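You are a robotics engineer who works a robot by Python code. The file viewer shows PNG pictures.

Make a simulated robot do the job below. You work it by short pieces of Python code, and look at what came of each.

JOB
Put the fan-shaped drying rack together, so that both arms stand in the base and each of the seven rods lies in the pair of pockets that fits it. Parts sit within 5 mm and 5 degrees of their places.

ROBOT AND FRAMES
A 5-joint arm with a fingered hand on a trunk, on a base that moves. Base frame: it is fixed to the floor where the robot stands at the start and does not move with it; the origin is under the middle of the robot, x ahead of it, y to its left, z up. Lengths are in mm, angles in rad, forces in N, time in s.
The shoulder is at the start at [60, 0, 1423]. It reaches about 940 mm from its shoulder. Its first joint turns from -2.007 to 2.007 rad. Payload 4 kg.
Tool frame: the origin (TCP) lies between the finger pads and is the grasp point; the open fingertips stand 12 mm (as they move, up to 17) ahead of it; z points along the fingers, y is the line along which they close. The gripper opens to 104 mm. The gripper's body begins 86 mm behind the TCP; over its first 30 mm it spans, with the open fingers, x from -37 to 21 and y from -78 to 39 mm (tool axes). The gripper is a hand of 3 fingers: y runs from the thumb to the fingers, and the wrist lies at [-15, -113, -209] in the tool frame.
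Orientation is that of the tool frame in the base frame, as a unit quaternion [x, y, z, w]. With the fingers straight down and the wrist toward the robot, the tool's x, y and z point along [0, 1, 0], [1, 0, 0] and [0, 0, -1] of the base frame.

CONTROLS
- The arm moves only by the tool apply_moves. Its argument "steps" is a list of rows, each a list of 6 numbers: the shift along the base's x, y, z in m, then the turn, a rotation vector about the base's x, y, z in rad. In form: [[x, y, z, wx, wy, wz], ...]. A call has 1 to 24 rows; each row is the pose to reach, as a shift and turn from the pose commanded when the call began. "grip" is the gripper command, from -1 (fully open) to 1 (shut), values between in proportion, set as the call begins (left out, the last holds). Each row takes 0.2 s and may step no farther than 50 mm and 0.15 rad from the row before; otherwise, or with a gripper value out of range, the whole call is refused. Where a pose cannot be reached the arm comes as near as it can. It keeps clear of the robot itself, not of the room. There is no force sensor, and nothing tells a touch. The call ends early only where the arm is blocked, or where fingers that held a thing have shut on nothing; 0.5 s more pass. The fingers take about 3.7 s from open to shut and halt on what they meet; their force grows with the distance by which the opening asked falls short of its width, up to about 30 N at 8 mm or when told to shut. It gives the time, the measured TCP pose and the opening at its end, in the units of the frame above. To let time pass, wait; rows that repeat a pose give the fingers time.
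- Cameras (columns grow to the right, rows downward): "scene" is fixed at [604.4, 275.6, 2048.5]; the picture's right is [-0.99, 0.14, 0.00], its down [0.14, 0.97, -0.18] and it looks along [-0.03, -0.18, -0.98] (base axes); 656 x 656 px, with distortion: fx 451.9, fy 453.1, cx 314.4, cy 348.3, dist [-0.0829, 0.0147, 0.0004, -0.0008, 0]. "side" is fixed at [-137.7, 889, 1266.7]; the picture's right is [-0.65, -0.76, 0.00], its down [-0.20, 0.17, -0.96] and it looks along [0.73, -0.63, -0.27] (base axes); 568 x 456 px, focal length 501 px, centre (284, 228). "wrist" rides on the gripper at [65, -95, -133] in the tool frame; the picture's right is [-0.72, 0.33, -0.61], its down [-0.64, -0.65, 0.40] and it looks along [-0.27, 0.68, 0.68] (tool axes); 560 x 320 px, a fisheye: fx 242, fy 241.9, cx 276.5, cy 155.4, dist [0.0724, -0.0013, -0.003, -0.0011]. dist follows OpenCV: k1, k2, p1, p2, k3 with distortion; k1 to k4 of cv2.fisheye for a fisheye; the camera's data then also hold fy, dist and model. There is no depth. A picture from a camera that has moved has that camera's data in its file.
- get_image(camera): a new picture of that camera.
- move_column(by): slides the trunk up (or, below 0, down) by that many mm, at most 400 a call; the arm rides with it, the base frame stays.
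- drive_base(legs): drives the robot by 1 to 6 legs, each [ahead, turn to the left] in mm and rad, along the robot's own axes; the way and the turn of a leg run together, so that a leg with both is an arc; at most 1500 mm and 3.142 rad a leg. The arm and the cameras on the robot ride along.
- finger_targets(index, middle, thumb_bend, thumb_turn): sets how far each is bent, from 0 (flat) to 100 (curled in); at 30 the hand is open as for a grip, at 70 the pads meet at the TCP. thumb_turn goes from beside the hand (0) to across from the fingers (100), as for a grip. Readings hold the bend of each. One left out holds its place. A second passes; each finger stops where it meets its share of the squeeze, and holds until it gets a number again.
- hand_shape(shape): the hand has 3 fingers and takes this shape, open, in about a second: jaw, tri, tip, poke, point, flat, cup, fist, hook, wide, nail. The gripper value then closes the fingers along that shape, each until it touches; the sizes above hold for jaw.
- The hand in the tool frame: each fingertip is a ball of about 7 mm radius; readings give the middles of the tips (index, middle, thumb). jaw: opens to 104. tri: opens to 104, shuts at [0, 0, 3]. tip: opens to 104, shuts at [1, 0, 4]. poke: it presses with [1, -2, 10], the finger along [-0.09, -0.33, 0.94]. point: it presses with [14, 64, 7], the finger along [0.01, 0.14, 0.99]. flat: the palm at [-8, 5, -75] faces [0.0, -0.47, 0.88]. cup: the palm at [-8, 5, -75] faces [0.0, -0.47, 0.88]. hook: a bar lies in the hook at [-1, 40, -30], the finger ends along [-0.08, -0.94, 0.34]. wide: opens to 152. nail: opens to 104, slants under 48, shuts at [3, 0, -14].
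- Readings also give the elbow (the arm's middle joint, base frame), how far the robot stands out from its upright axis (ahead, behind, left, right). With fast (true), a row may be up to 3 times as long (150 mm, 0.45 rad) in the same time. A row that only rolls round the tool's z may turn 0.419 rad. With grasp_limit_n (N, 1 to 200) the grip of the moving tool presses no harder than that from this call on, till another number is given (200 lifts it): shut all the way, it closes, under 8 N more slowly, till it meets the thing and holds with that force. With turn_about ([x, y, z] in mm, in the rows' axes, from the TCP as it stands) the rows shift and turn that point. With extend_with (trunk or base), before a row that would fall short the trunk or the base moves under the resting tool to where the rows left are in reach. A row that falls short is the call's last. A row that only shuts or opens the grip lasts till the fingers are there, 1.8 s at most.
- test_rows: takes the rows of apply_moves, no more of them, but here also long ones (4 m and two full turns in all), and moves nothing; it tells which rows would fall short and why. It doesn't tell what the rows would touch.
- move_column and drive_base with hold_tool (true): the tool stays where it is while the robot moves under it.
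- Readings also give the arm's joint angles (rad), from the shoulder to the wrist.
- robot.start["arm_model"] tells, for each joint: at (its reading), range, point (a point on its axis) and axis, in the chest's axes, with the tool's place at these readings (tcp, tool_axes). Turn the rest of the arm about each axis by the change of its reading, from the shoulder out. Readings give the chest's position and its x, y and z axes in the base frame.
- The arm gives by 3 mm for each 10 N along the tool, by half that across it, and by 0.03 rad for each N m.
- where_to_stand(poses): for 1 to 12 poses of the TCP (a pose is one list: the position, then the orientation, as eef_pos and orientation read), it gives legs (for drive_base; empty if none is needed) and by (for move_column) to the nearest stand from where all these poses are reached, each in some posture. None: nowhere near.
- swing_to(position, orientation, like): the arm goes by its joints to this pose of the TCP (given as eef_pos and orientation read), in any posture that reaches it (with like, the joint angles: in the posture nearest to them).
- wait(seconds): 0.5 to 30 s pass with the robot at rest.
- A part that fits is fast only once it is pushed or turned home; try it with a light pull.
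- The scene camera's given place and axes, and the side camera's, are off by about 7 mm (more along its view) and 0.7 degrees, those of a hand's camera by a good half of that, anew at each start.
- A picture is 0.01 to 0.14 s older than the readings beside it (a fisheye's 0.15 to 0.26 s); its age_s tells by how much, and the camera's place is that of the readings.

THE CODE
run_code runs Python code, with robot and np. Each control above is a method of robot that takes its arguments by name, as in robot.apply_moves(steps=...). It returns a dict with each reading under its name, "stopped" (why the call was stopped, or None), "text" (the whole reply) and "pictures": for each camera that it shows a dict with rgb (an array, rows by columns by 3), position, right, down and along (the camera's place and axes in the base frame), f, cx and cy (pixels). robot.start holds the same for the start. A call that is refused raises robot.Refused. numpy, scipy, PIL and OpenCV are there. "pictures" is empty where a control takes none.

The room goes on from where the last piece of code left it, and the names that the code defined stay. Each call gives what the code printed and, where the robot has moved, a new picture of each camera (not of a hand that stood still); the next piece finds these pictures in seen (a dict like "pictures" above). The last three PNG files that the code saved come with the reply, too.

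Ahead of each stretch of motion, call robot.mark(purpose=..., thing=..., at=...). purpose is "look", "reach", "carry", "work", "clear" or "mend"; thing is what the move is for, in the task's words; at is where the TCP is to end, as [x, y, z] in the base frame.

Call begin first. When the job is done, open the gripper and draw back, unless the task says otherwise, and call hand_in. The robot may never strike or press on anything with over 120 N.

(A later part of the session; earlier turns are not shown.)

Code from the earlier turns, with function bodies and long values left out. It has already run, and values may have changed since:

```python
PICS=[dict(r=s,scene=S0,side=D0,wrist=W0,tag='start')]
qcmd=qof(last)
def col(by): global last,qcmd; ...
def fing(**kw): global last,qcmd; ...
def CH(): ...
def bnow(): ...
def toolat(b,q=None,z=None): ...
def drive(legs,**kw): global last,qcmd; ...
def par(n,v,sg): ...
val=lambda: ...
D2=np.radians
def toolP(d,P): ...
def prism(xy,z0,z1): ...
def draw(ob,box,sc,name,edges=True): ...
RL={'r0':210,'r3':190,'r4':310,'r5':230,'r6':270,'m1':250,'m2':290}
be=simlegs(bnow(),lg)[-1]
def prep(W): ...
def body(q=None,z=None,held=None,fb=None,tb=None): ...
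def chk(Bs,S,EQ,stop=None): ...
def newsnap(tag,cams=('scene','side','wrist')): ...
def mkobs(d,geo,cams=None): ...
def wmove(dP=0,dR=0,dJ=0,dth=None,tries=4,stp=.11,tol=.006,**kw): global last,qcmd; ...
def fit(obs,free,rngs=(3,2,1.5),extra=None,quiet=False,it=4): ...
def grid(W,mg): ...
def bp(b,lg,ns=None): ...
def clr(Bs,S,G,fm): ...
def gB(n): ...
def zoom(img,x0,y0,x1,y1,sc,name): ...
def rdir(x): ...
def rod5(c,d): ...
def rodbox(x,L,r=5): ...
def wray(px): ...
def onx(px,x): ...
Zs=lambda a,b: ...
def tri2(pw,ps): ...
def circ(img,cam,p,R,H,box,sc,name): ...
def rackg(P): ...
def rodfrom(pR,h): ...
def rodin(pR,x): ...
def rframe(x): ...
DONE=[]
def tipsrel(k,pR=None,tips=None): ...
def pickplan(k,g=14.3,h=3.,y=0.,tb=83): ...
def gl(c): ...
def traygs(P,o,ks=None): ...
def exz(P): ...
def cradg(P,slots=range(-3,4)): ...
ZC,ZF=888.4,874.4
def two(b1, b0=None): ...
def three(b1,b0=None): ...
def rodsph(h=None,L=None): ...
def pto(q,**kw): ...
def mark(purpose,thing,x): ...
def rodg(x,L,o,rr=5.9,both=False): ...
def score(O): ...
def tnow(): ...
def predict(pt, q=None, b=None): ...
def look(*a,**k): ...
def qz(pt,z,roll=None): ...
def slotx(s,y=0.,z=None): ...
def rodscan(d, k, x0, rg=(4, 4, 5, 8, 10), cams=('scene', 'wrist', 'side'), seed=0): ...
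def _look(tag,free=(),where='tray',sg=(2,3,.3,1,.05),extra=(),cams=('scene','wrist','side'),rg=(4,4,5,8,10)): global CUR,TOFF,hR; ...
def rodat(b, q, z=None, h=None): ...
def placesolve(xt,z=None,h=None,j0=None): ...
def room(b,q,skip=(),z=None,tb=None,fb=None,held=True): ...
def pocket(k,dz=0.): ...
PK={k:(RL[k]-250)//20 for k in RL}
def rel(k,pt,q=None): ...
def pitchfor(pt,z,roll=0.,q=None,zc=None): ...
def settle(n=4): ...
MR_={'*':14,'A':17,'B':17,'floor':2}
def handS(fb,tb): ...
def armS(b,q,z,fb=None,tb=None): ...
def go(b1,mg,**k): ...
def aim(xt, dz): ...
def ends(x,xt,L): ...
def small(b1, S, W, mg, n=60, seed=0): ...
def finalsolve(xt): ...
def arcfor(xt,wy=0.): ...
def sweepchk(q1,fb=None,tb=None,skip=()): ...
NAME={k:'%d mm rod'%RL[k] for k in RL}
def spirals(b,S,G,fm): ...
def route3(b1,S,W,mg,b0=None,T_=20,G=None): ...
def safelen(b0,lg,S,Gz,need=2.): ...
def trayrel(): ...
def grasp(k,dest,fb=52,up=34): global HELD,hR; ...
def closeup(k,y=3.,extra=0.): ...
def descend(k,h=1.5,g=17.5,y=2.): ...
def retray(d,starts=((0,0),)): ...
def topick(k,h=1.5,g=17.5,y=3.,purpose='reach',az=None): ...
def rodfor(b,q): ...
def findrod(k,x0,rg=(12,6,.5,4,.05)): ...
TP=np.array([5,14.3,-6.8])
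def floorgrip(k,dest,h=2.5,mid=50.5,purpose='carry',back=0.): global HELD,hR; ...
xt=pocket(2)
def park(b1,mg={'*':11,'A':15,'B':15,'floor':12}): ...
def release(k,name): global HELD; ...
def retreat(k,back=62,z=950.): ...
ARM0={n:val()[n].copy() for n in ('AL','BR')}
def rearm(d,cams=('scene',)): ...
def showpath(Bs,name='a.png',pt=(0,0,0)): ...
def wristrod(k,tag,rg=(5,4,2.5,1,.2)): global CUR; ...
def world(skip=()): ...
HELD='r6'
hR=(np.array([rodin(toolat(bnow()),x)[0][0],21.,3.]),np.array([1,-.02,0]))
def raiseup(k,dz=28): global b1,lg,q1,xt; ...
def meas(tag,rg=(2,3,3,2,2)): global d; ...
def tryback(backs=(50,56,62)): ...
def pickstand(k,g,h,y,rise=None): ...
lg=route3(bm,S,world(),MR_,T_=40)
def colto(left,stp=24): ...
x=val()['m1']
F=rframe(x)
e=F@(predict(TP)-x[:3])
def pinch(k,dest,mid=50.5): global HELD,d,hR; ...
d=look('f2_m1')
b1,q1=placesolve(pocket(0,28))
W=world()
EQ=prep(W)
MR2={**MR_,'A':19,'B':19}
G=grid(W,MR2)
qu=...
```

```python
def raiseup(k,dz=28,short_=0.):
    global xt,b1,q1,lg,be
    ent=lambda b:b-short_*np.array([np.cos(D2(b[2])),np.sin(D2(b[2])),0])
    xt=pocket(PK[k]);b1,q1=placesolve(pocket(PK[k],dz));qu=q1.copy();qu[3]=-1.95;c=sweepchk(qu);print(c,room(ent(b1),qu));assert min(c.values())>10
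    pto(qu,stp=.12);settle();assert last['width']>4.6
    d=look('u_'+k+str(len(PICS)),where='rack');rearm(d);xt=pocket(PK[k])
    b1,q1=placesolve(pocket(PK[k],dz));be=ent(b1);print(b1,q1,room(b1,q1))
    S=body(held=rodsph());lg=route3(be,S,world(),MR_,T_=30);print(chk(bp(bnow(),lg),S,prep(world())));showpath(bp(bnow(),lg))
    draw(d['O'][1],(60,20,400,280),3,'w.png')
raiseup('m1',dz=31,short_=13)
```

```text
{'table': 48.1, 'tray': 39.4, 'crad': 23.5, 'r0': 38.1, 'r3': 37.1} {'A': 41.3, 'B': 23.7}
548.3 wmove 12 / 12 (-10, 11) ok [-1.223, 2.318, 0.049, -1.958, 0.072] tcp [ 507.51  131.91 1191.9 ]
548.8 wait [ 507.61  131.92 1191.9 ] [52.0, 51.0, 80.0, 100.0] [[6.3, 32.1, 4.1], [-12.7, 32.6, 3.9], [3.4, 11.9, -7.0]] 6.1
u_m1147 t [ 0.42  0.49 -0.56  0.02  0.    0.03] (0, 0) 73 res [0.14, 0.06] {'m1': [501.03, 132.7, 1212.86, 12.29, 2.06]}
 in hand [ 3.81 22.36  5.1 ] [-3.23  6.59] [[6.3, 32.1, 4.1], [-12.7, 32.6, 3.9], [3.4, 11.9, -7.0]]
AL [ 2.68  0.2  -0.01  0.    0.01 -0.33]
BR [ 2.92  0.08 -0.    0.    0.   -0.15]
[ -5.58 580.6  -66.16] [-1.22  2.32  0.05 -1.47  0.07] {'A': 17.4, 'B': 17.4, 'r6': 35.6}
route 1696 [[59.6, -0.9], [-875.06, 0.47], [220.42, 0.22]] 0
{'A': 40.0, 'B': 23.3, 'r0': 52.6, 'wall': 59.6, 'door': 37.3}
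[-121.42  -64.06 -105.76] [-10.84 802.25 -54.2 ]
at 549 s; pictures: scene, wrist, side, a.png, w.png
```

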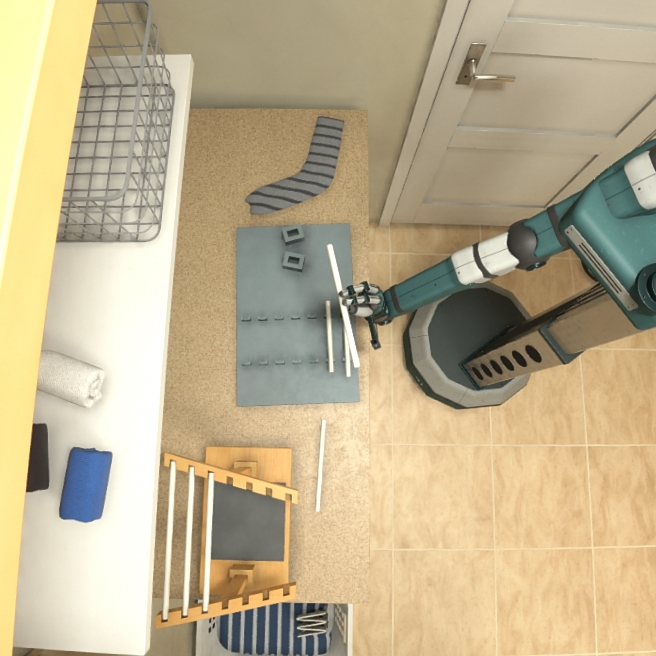

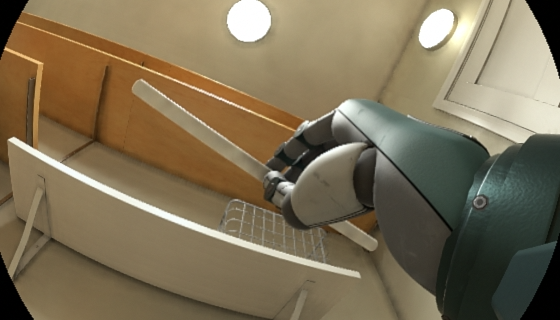

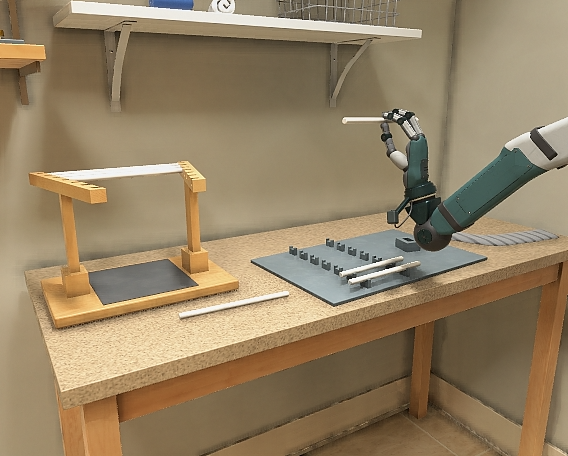

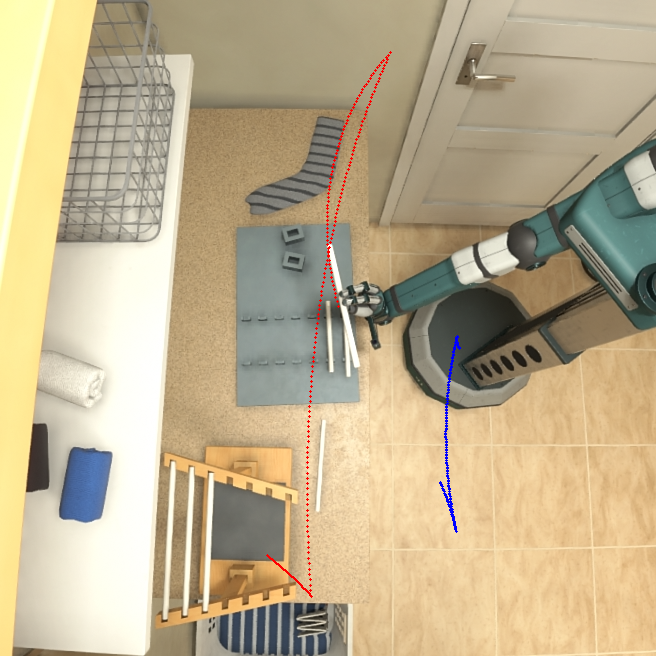

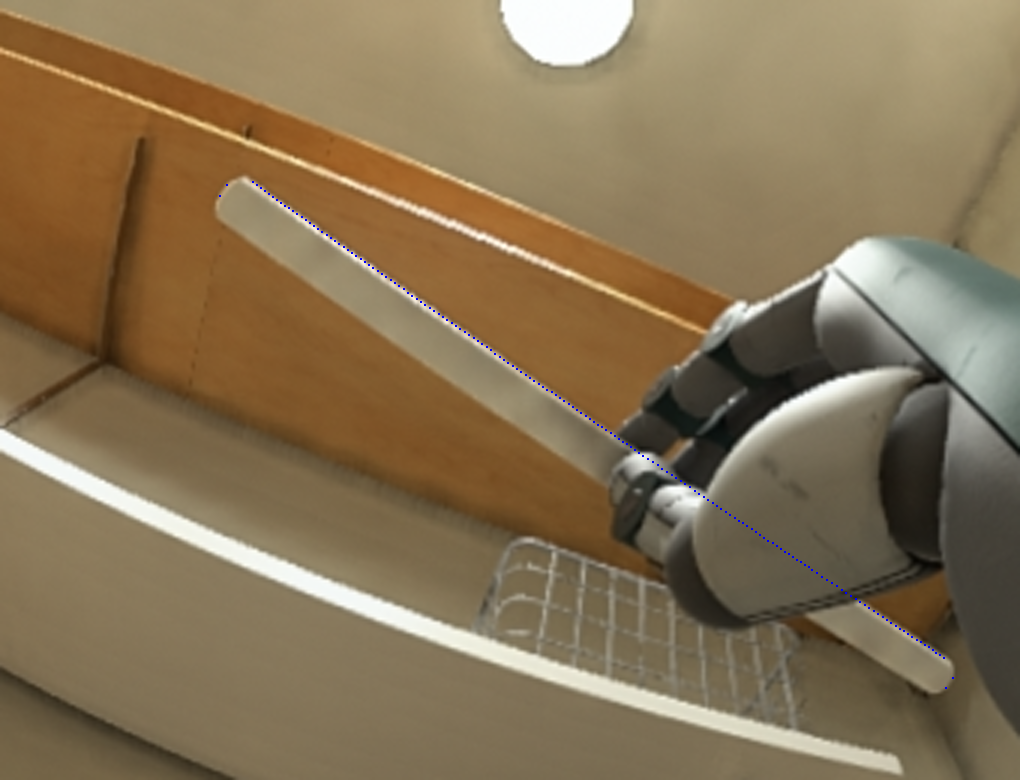

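```python
def fat():
    W=world();W['wall']=W['wall']+[prism([[-600,-800],[1100,-800],[1100,-480],[-600,-480]],800,2000)];return W
S=body(held=rodsph());lg=route3(be,S,fat(),{**MR_,'A':21,'B':21},T_=30);print(chk(bp(bnow(),lg),S,prep(world())));showpath(bp(bnow(),lg))
```

```text
route 1489 [[-99.45, -0.91], [-658.84, 0.27], [148.54, 0.43]] 2
{'A': 42.0, 'B': 21.3}
[-142.08   -7.32 -106.33] [-10.85 736.91 -54.2 ]
at 549 s; pictures: a.png
```

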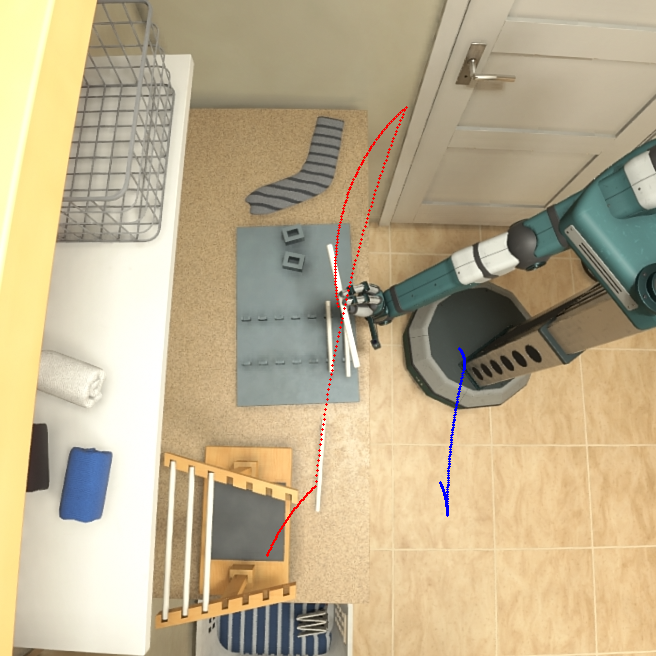

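```python
def carry(f=.3,mg=None):
    mg=mg or {**MR_,'A':20,'B':20}
    n=len(lg)-2;a=lg[:n]+[[lg[n][0]*f,lg[n][1]*f]];rem=[[lg[n][0]*(1-f),lg[n][1]*(1-f)],lg[n+1]]
    c=chk(bp(bnow(),a),body(held=rodsph()),prep(world()));print(c);assert min(list(c.values())+[99])>28
    r=drive(a);assert not r['stopped'] and last['width']>4.6
    go(be,mg,lg=rem,T_=30,W=fat());assert last['width']>4.6
carry()
settle();l,q,dn=finalsolve(xt);print(sweepchk(q),rodat(bnow(),q)-xt)
```

```text
{}
553.3 drive [[-99.452, -0.91], [-197.653, 0.082]] [] base [ -93.16  278.97 -101.19] err [-3.24 -0.12  0.45] tcp [ 438.4   -86.63 1192.5 ] [-1.223, 2.323, 0.037, -1.951, 0.072]
route 740 [[-265.62, -0.06], [-117.61, 0.45], [65.07, 0.22]] 0
 path {'B': 19.4}
557.6 drive [[-265.618, -0.06], [-117.614, 0.451], [65.068, 0.22]] [] base [ -9.82 592.68 -65.95] err [1.02 0.19 0.22] tcp [ 634.46  598.73 1191.5 ] [-1.223, 2.325, 0.035, -1.95, 0.072]
558.1 wait [ 634.13  598.88 1191.6 ] [52.0, 51.0, 80.0, 100.0] [[6.3, 32.1, 4.1], [-12.7, 32.6, 3.9], [3.4, 11.9, -7.0]] 6.1
arc [13.438, -0.0031] dq [0.484, -0.002] down 31.4 {'B': 21.5, 'r6': 35.9} {'table': 53.3, 'B': 43.4, 'r5': 44.4, 'r6': 26.4}
{'A': 17.8, 'B': 18.1, 'r6': 41.0} [-5.5  14.55 31.42  0.18  0.  ]
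at 558 s; pictures: scene, wrist, side
```

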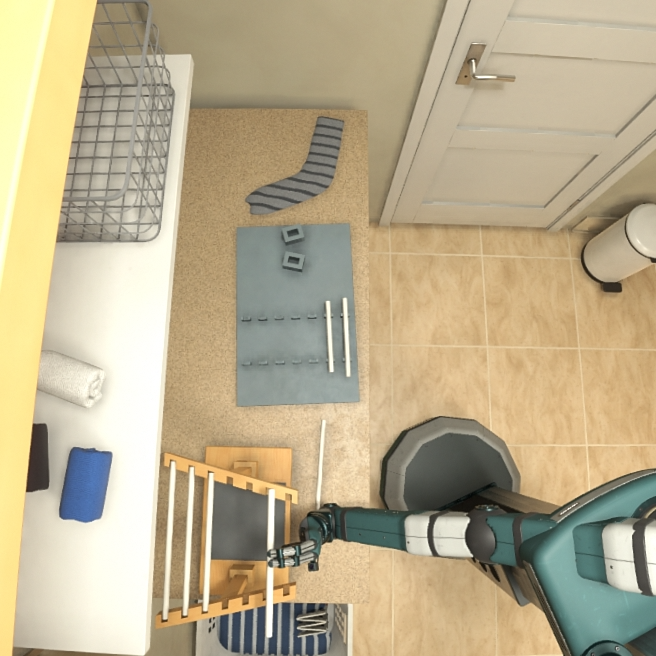

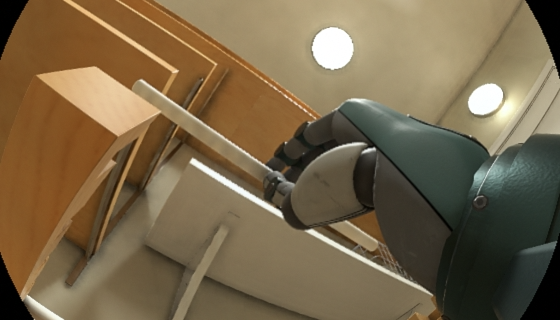

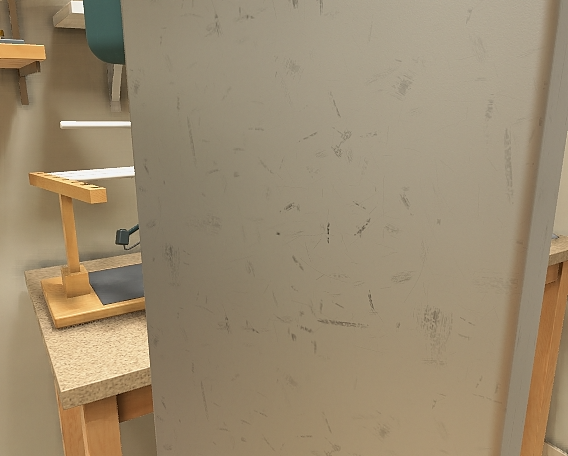

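```python
q,e=aim(xt,28);pto(q,stp=.1);lg,q,dn=meas('p_m1')
```

```text
559.7 wmove 6 / 6 (-8, 9) ok [-1.222, 2.321, 0.042, -1.457, 0.073] tcp [ 714.78  603.95 1107.6 ]
560.2 wait [ 714.76  604.05 1107.6 ] [52.0, 51.0, 80.0, 100.0] [[6.3, 32.1, 4.1], [-12.7, 32.6, 3.9], [3.4, 11.9, -7.0]] 6.1
p_m1 t [ 0.51  0.58 -0.19 -0.2  -0.68 -0.4 ] (298, 427) 63 res [0.14, 0.24] {'m1': [718.58, 607.94, 1128.49, -0.07, -0.36]}
 in hand [ 3.55 20.88  3.76] [-3.59  6.31] [[6.3, 32.1, 4.1], [-12.7, 32.6, 3.9], [3.4, 11.9, -7.0]]
ERR [-4.96 13.27 28.19  0.22 -0.42] [[-4.5, 13.3, 29.1], [-5.4, 13.3, 27.3]]
arc [6.6513, -0.0103] dq [0.017, 0.011] down 24.8 {'B': 23.6, 'r6': 34.4} {'table': 59.9, 'B': 42.1, 'r5': 51.2, 'r6': 24.7}
at 560 s; pictures: scene, wrist, side, w.png, s.png
```

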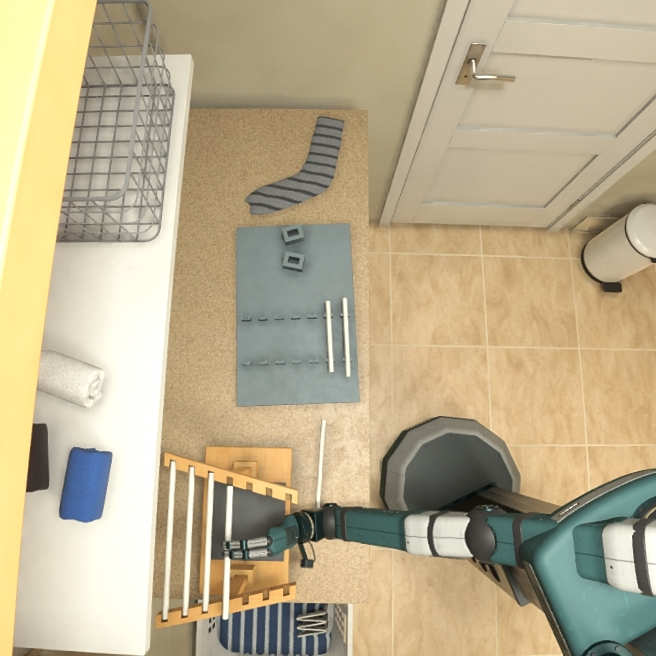

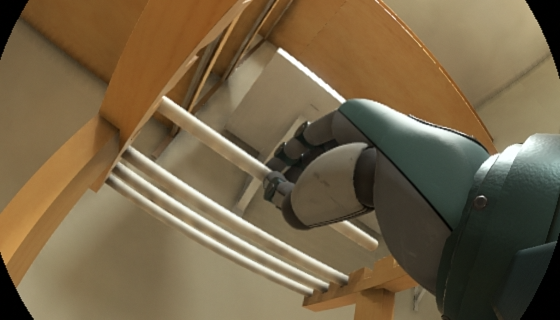

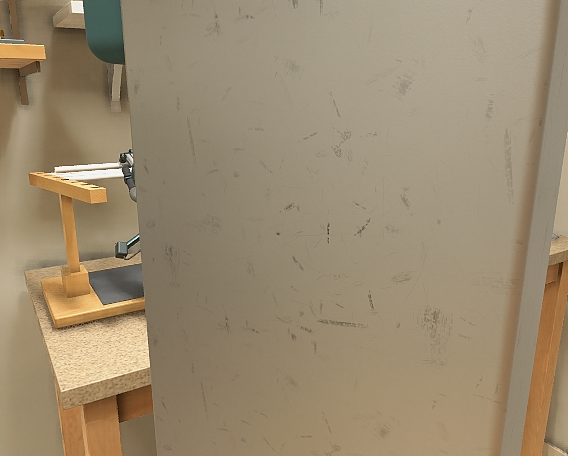

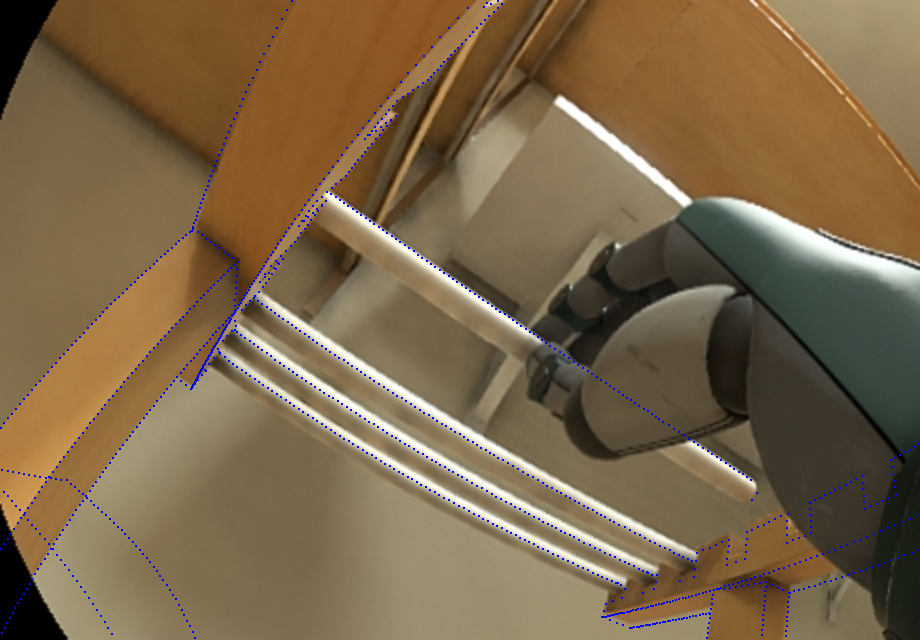

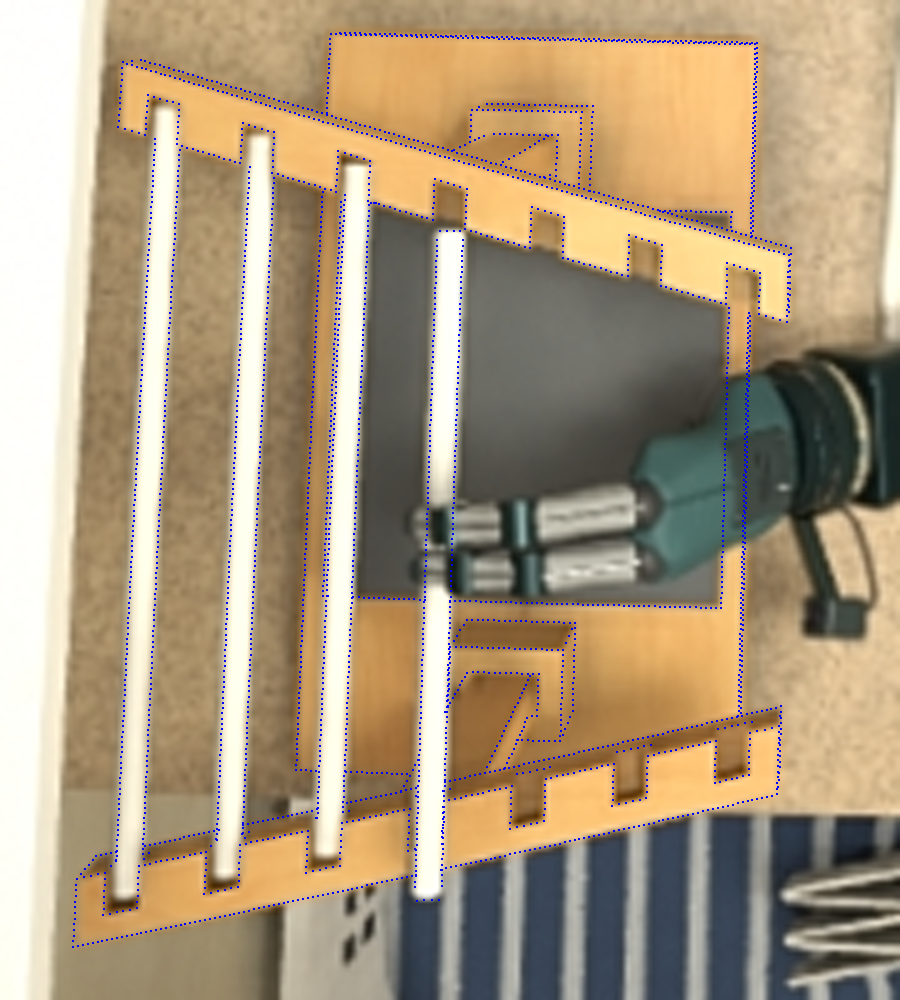

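```python
def rearm(d,cams=('scene',)):
    def g(P,o):
        a=rackg(P);return a[0],a[1]+[rodbox(pocket(PK[k],-1),RL[k]+3,7.5) for k in DONE]+([rodbox(rodfrom(toolP(d,P),hR),RL[HELD]+6,9)] if HELD else [])
    O=mkobs(d,g,cams)
    for it in range(3):
        P0=val()
        for n in ('AL','BR'):
            x=P0[n].copy();du=x[0]-ARM0[n][0];x[4]=ARM0[n][4]+np.degrees(du/198);x[2]=ARM0[n][2]+abs(du)*15/198;par(n,x,[2,2,.05,.02,.02,.5])
        fit(O,['AL','BR'],(2,1.5,1.2),quiet=True)
    for n in ('AL','BR'): print(n,val()[n]-ARM0[n])
    for k in DONE: par(k,pocket(PK[k],-1),[1,1,1,.5,.5])
    return O
rearm(d);xt=pocket(0);print(xt)
def meas(tag,rg=(2,3,3,2,2),st=True):
    global d
    if st: settle()
    d=look(tag,where='rack',cams=('scene','wrist'),rg=rg)
    print('ERR',val()[HELD]-xt,ends(val()[HELD],xt,RL[HELD]))
    draw(d['O'][1],(0,0,460,320),2,'w.png');draw(d['O'][0],(140,440,320,640),5,'s.png');return finalsolve(xt)
lg,q,dn=meas('p1_m1',st=False)
```

```text
AL [ 2.35  0.13  0.18  0.01  0.68 -0.13]
BR [ 2.71  0.02  0.21  0.    0.79 -0.02]
[ 723.48  594.6  1100.49   -0.26    0.06]
p1_m1 t [ 0.25  0.35  0.51 -0.17 -0.38 -0.22] (311, 425) 63 res [0.15, 0.2] {'m1': [718.44, 607.87, 1129.19, -0.06, -0.18]}
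 in hand [ 3.71 20.88  3.8 ] [-3.44  6.47] [[6.3, 32.1, 4.1], [-12.7, 32.6, 3.9], [3.4, 11.9, -7.0]]
ERR [-5.04 13.27 28.69  0.2  -0.24] [[-4.6, 13.3, 29.2], [-5.5, 13.3, 28.2]]
arc [8.8897, -0.0073] dq [0.01, 0.006] down 26.6 {'B': 25.0, 'r6': 34.1} {'table': 58.1, 'B': 44.7, 'r5': 49.4, 'r6': 24.6}
at 560 s; pictures: w.png, s.png
```

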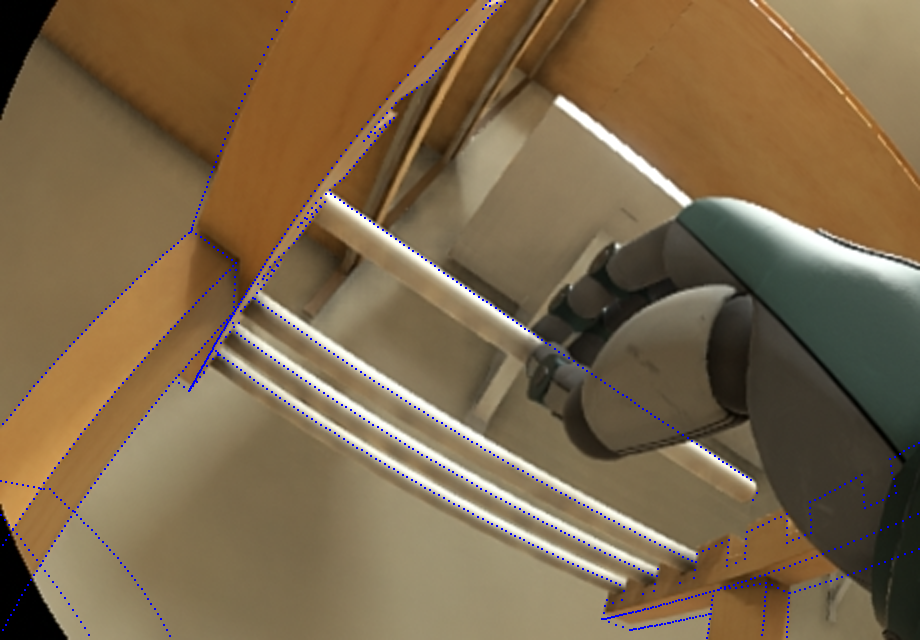

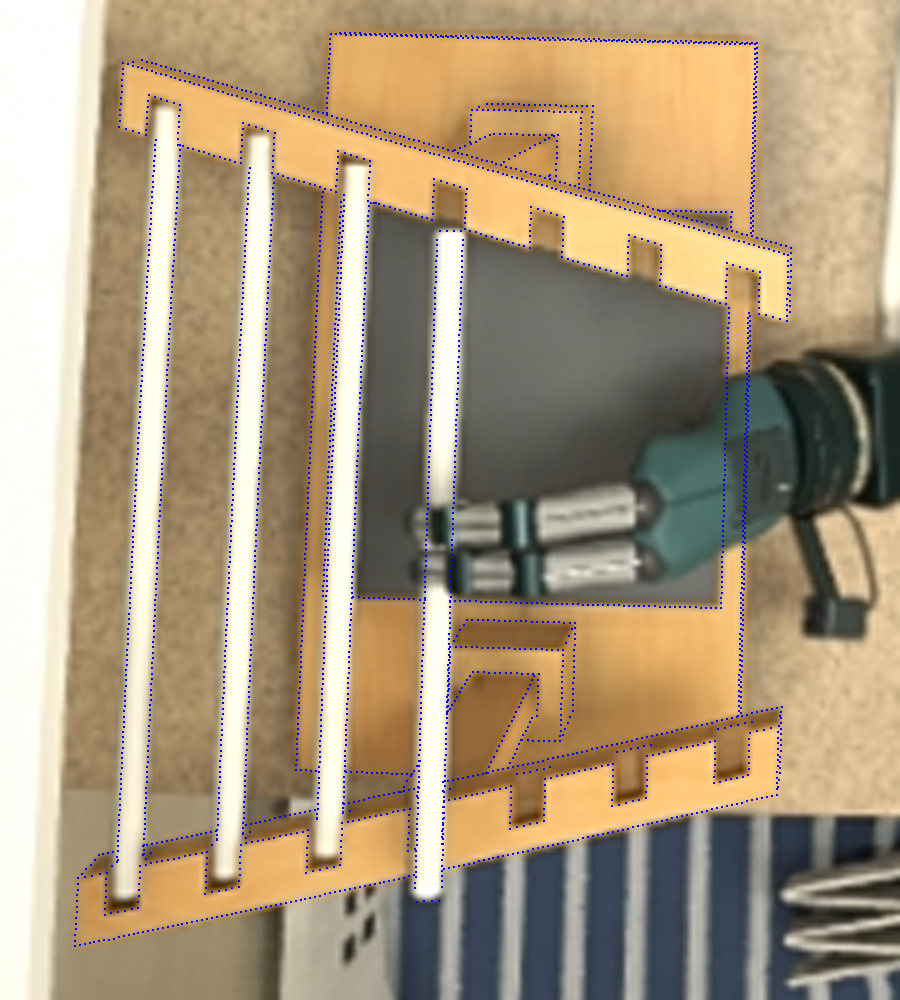

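```python
r=drive(arcfor(xt+[0,.3,0,0,0]));assert not r['stopped'];lg,q,dn=meas('p2_m1')
```

```text
arc [[12.3291, -0.0023]] [ 0.    0.   28.69  0.07 -0.24] {'A': 13.5, 'B': 14.1, 'r6': 34.0}
561.5 drive [[12.329, -0.002]] [] base [ -5.91 580.65 -66.  ] err [-0.83 -0.95  0.11] tcp [ 719.21  593.03 1108.2 ] [-1.222, 2.323, 0.038, -1.456, 0.073]
562.0 wait [ 720.    593.76 1108.3 ] [52.0, 51.0, 80.0, 100.0] [[6.3, 32.1, 4.1], [-12.7, 32.6, 3.9], [3.4, 11.9, -7.0]] 6.1
562.5 wait [ 720.13  593.58 1108.3 ] [52.0, 51.0, 80.0, 100.0] [[6.3, 32.1, 4.1], [-12.7, 32.6, 3.9], [3.4, 11.9, -7.0]] 6.1
p2_m1 t [ 0.47  0.43  0.65 -0.19 -0.45 -0.24] (297, 426) 66 res [0.15, 0.24] {'m1': [723.45, 596.79, 1129.22, -0.11, -0.21]}
 in hand [ 4.65 20.83  3.89] [-3.48  6.44] [[6.3, 32.1, 4.1], [-12.7, 32.6, 3.9], [3.4, 11.9, -7.0]]
ERR [-0.03  2.19 28.73  0.14 -0.27] [[0.3, 2.2, 29.3], [-0.3, 2.2, 28.1]]
arc [-2.6677, -0.0066] dq [0.008, 0.007] down 27.2 {'B': 23.1, 'r6': 35.0} {'table': 57.6, 'B': 42.3, 'r5': 48.9, 'r6': 25.6}
at 563 s; pictures: scene, wrist, side, w.png, s.png
```

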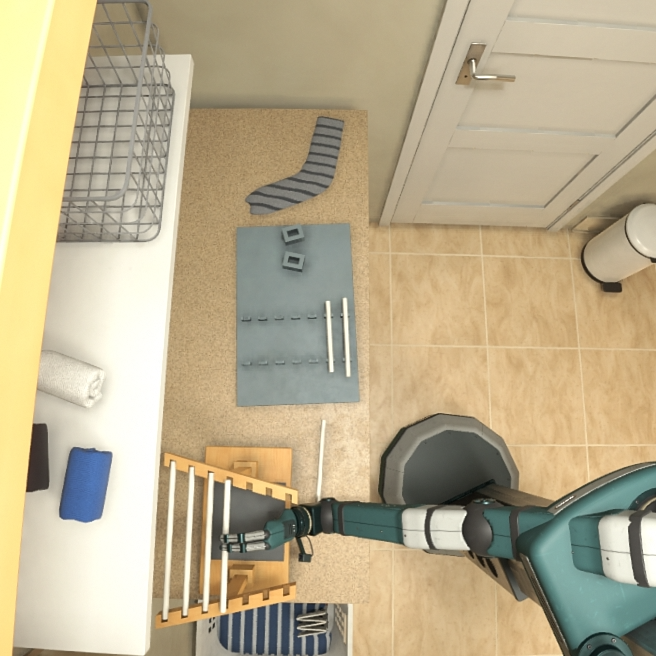

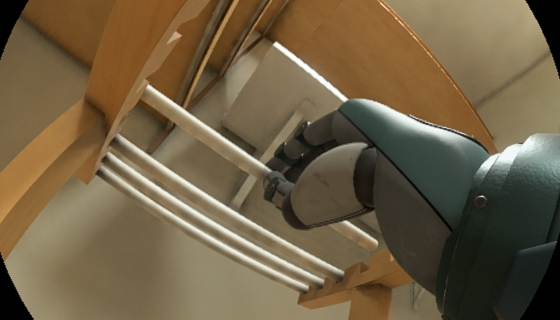

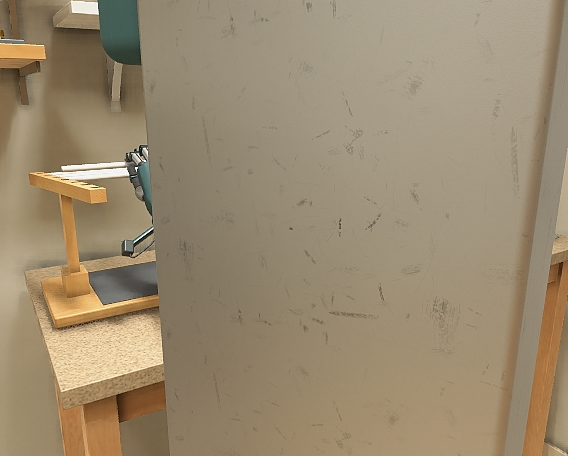

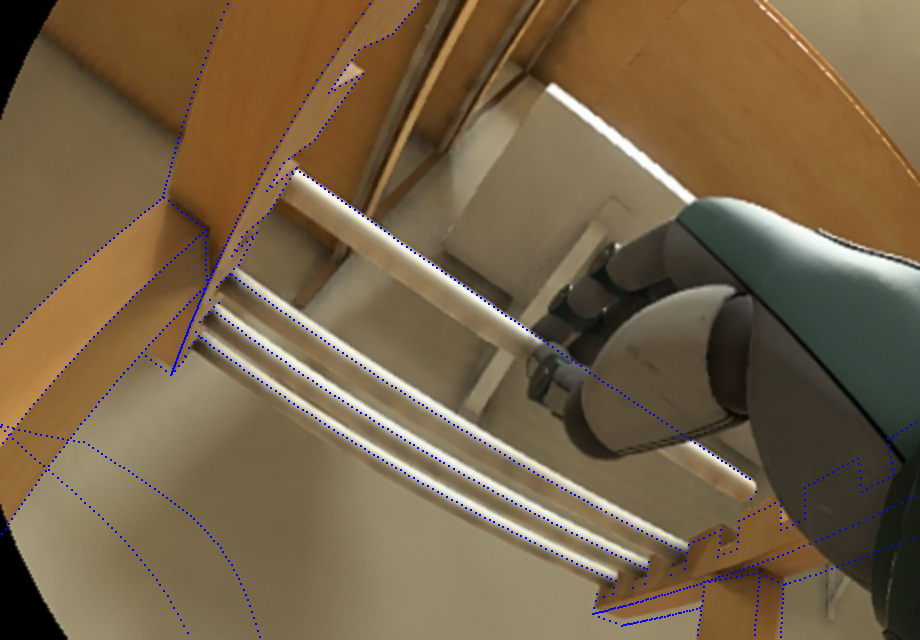

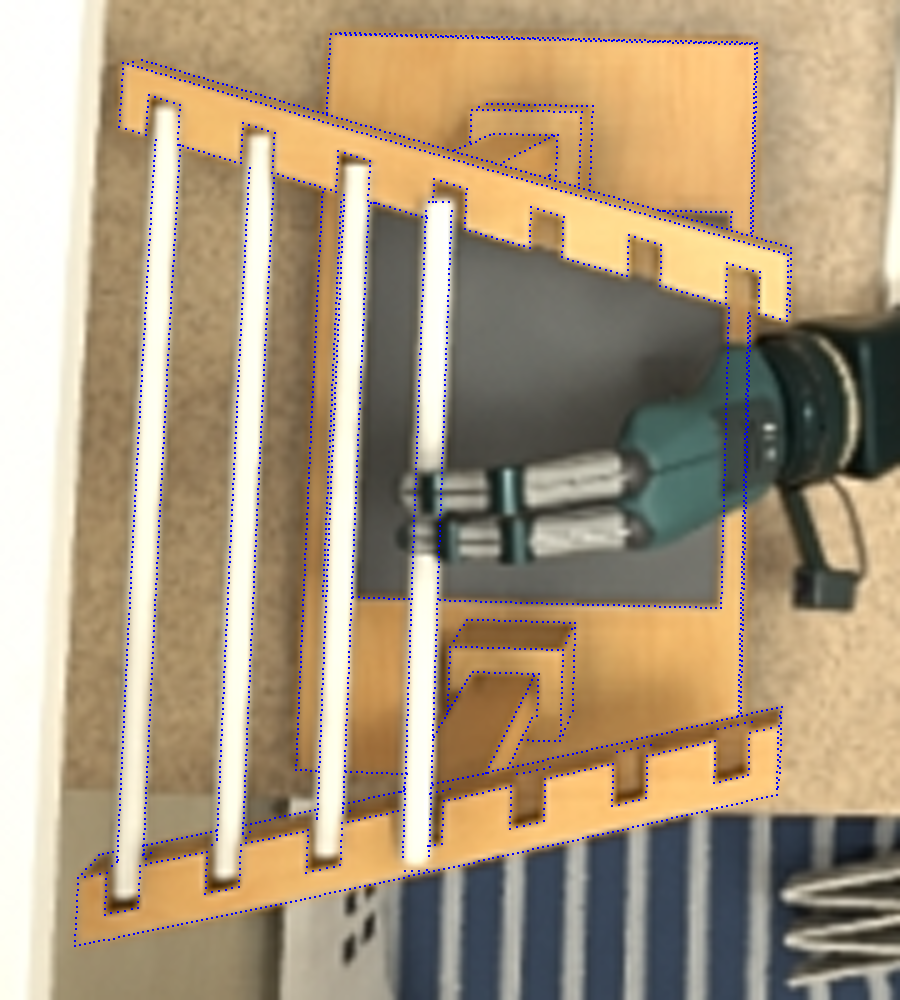

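```python
col(-12.5);lg,q,dn=meas('p3_m1')
```

```text
563.5 col -12.5 ok [] [-1.222, 2.323, 0.038, -1.456, 0.073] z 1096.3 -12.0 15.0
564.0 wait [ 720.79  593.29 1096.2 ] [52.0, 51.0, 80.0, 100.0] [[6.3, 32.1, 4.1], [-12.7, 32.6, 3.9], [3.4, 11.9, -7.0]] 6.1
p3_m1 t [ 0.27  0.76 -0.21 -0.13 -0.47 -0.11] (297, 421) 62 res [0.15, 0.21] {'m1': [723.62, 596.05, 1116.31, -0.16, -0.12]}
 in hand [ 3.86 20.95  3.83] [-3.41  6.54] [[6.3, 32.1, 4.1], [-12.7, 32.6, 3.9], [3.4, 11.9, -7.0]]
ERR [ 0.14  1.46 15.82  0.1  -0.18] [[0.4, 1.5, 16.2], [-0.1, 1.5, 15.4]]
arc [-1.8281, -0.0045] dq [0.004, 0.004] down 15.0 {'B': 32.6, 'r6': 32.0} {'table': 56.8, 'B': 42.6, 'r5': 48.0, 'r6': 26.0}
at 564 s; pictures: scene, wrist, side, w.png, s.png
```

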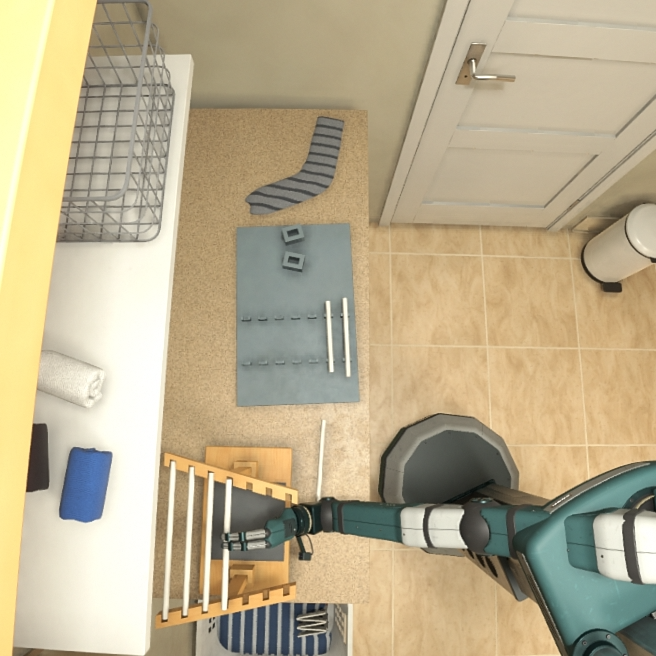

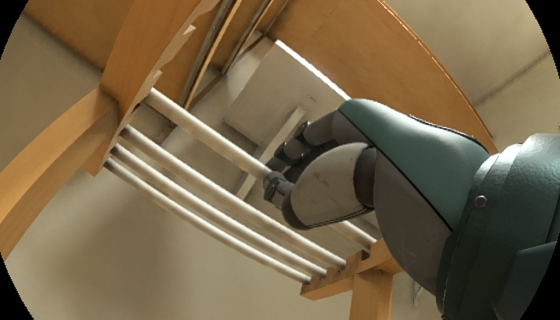

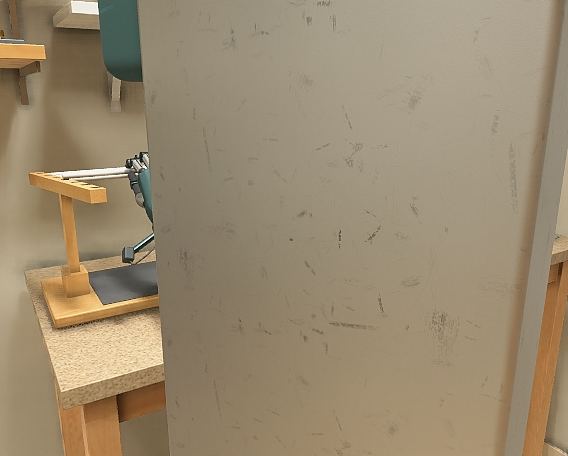

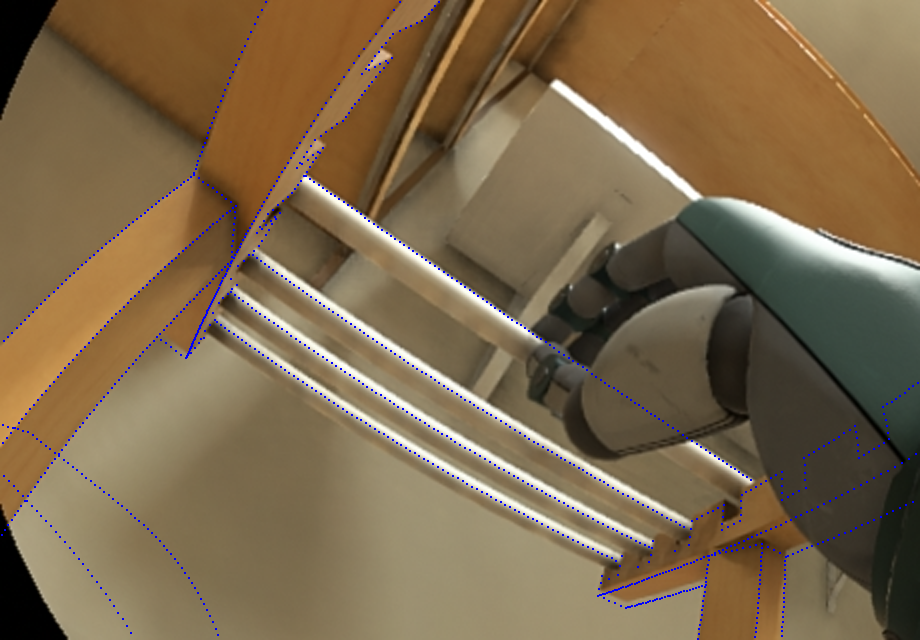

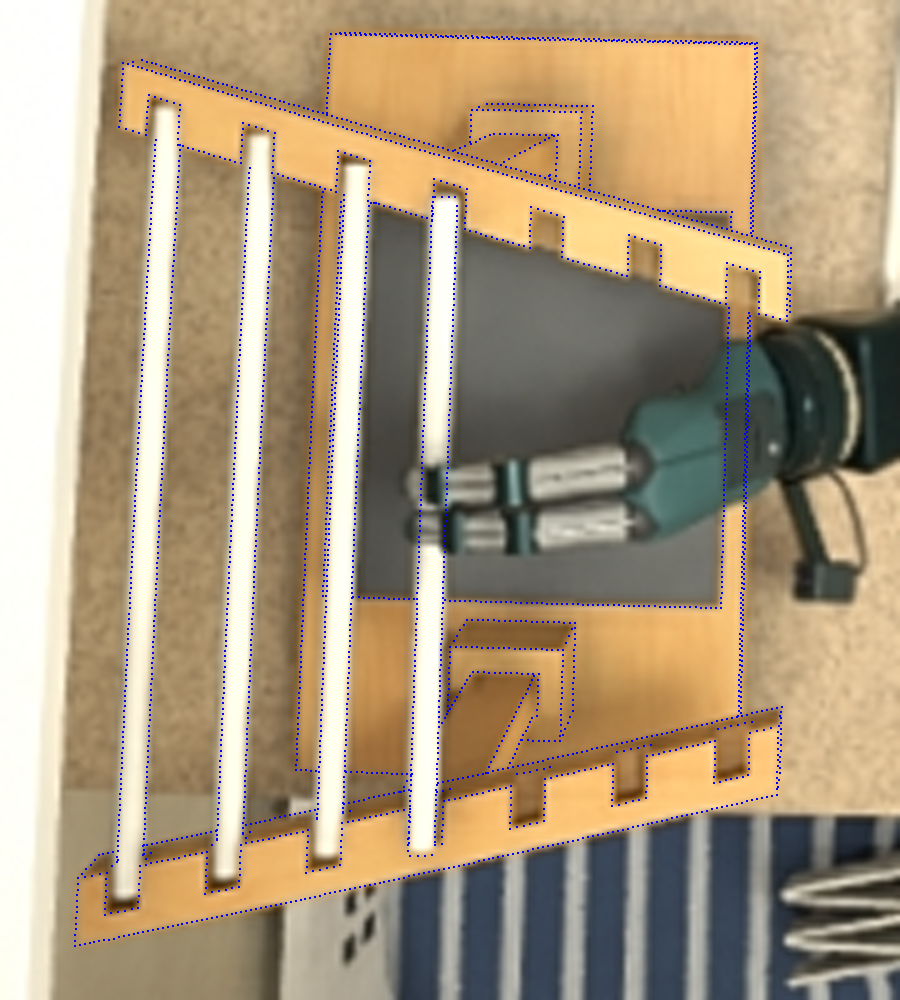

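```python
r=drive([[0,-.0026]]);assert not r['stopped'];lg,q,dn=meas('p4_m1')
e=np.array(ends(val()[HELD],xt,RL[HELD]))
if abs(e[:,0]).max()<1 and abs(e[:,1]).max()<1.6:
    col(-(e[:,2].mean()-.5));lg,q,dn=meas('p5_m1',(2,3,4,2,4))
```

```text
564.6 drive [[0.0, -0.003]] [] base [ -5.92 580.05 -66.11] err [0.02 0.31 0.06] tcp [ 720.54  591.72 1094.7 ] [-1.222, 2.323, 0.038, -1.456, 0.073]
565.1 wait [ 720.47  591.51 1094.7 ] [52.0, 51.0, 80.0, 100.0] [[6.3, 32.1, 4.1], [-12.7, 32.6, 3.9], [3.4, 11.9, -7.0]] 6.1
p4_m1 t [ 0.45  0.99  0.24 -0.12 -0.49 -0.12] (310, 429) 61 res [0.15, 0.2] {'m1': [723.64, 594.8, 1116.41, -0.27, -0.12]}
 in hand [ 3.98 21.05  3.95] [-3.41  6.55] [[6.3, 32.1, 4.1], [-12.7, 32.6, 3.9], [3.4, 11.9, -7.0]]
ERR [ 0.16  0.21 15.91 -0.02 -0.18] [[0.1, 0.2, 16.3], [0.2, 0.2, 15.5]]
arc [-1.4924, -0.0023] dq [0.003, 0.004] down 15.3 {'B': 32.7, 'r6': 32.2} {'table': 56.5, 'B': 42.9, 'r5': 47.8, 'r6': 26.0}
566.0 col -15.4 ok [] [-1.222, 2.323, 0.04, -1.456, 0.073] z 1080.0 -14.7 30.0
566.6 wait [ 721.06  591.   1082.7 ] [51.0, 50.0, 82.0, 100.0] [[7.2, 30.6, 4.0], [-10.8, 33.1, 2.8], [4.9, 12.8, -9.3]] 7.3
567.1 wait [ 721.08  590.9  1082.8 ] [51.0, 50.0, 81.0, 100.0] [[7.2, 30.6, 4.0], [-10.8, 33.1, 2.8], [4.9, 12.8, -9.3]] 7.3
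p5_m1 t [ 0.51  0.52 -1.01 -0.15 -0.29 -0.17] (307, 393) 59 res [0.16, 0.18] {'m1': [722.63, 594.6, 1102.27, -0.06, -0.34]}
 in hand [ 4.23 21.7   2.42] [-3.65  6.34] [[7.2, 30.6, 4.0], [-10.8, 33.1, 2.8], [4.9, 12.8, -9.3]]
ERR [-0.85 -0.    1.77  0.2  -0.4 ] [[-0.4, -0.0, 2.6], [-1.3, -0.0, 0.9]]
arc [-7.6548, -0.0102] dq [0.029, 0.011] down -4.1 {'table': 57.7, 'B': 44.3, 'r5': 49.0, 'r6': 24.2} {'B': 42.6, 'r5': 53.1, 'r6': 24.2}
at 567 s; pictures: scene, wrist, side, w.png, s.png
```

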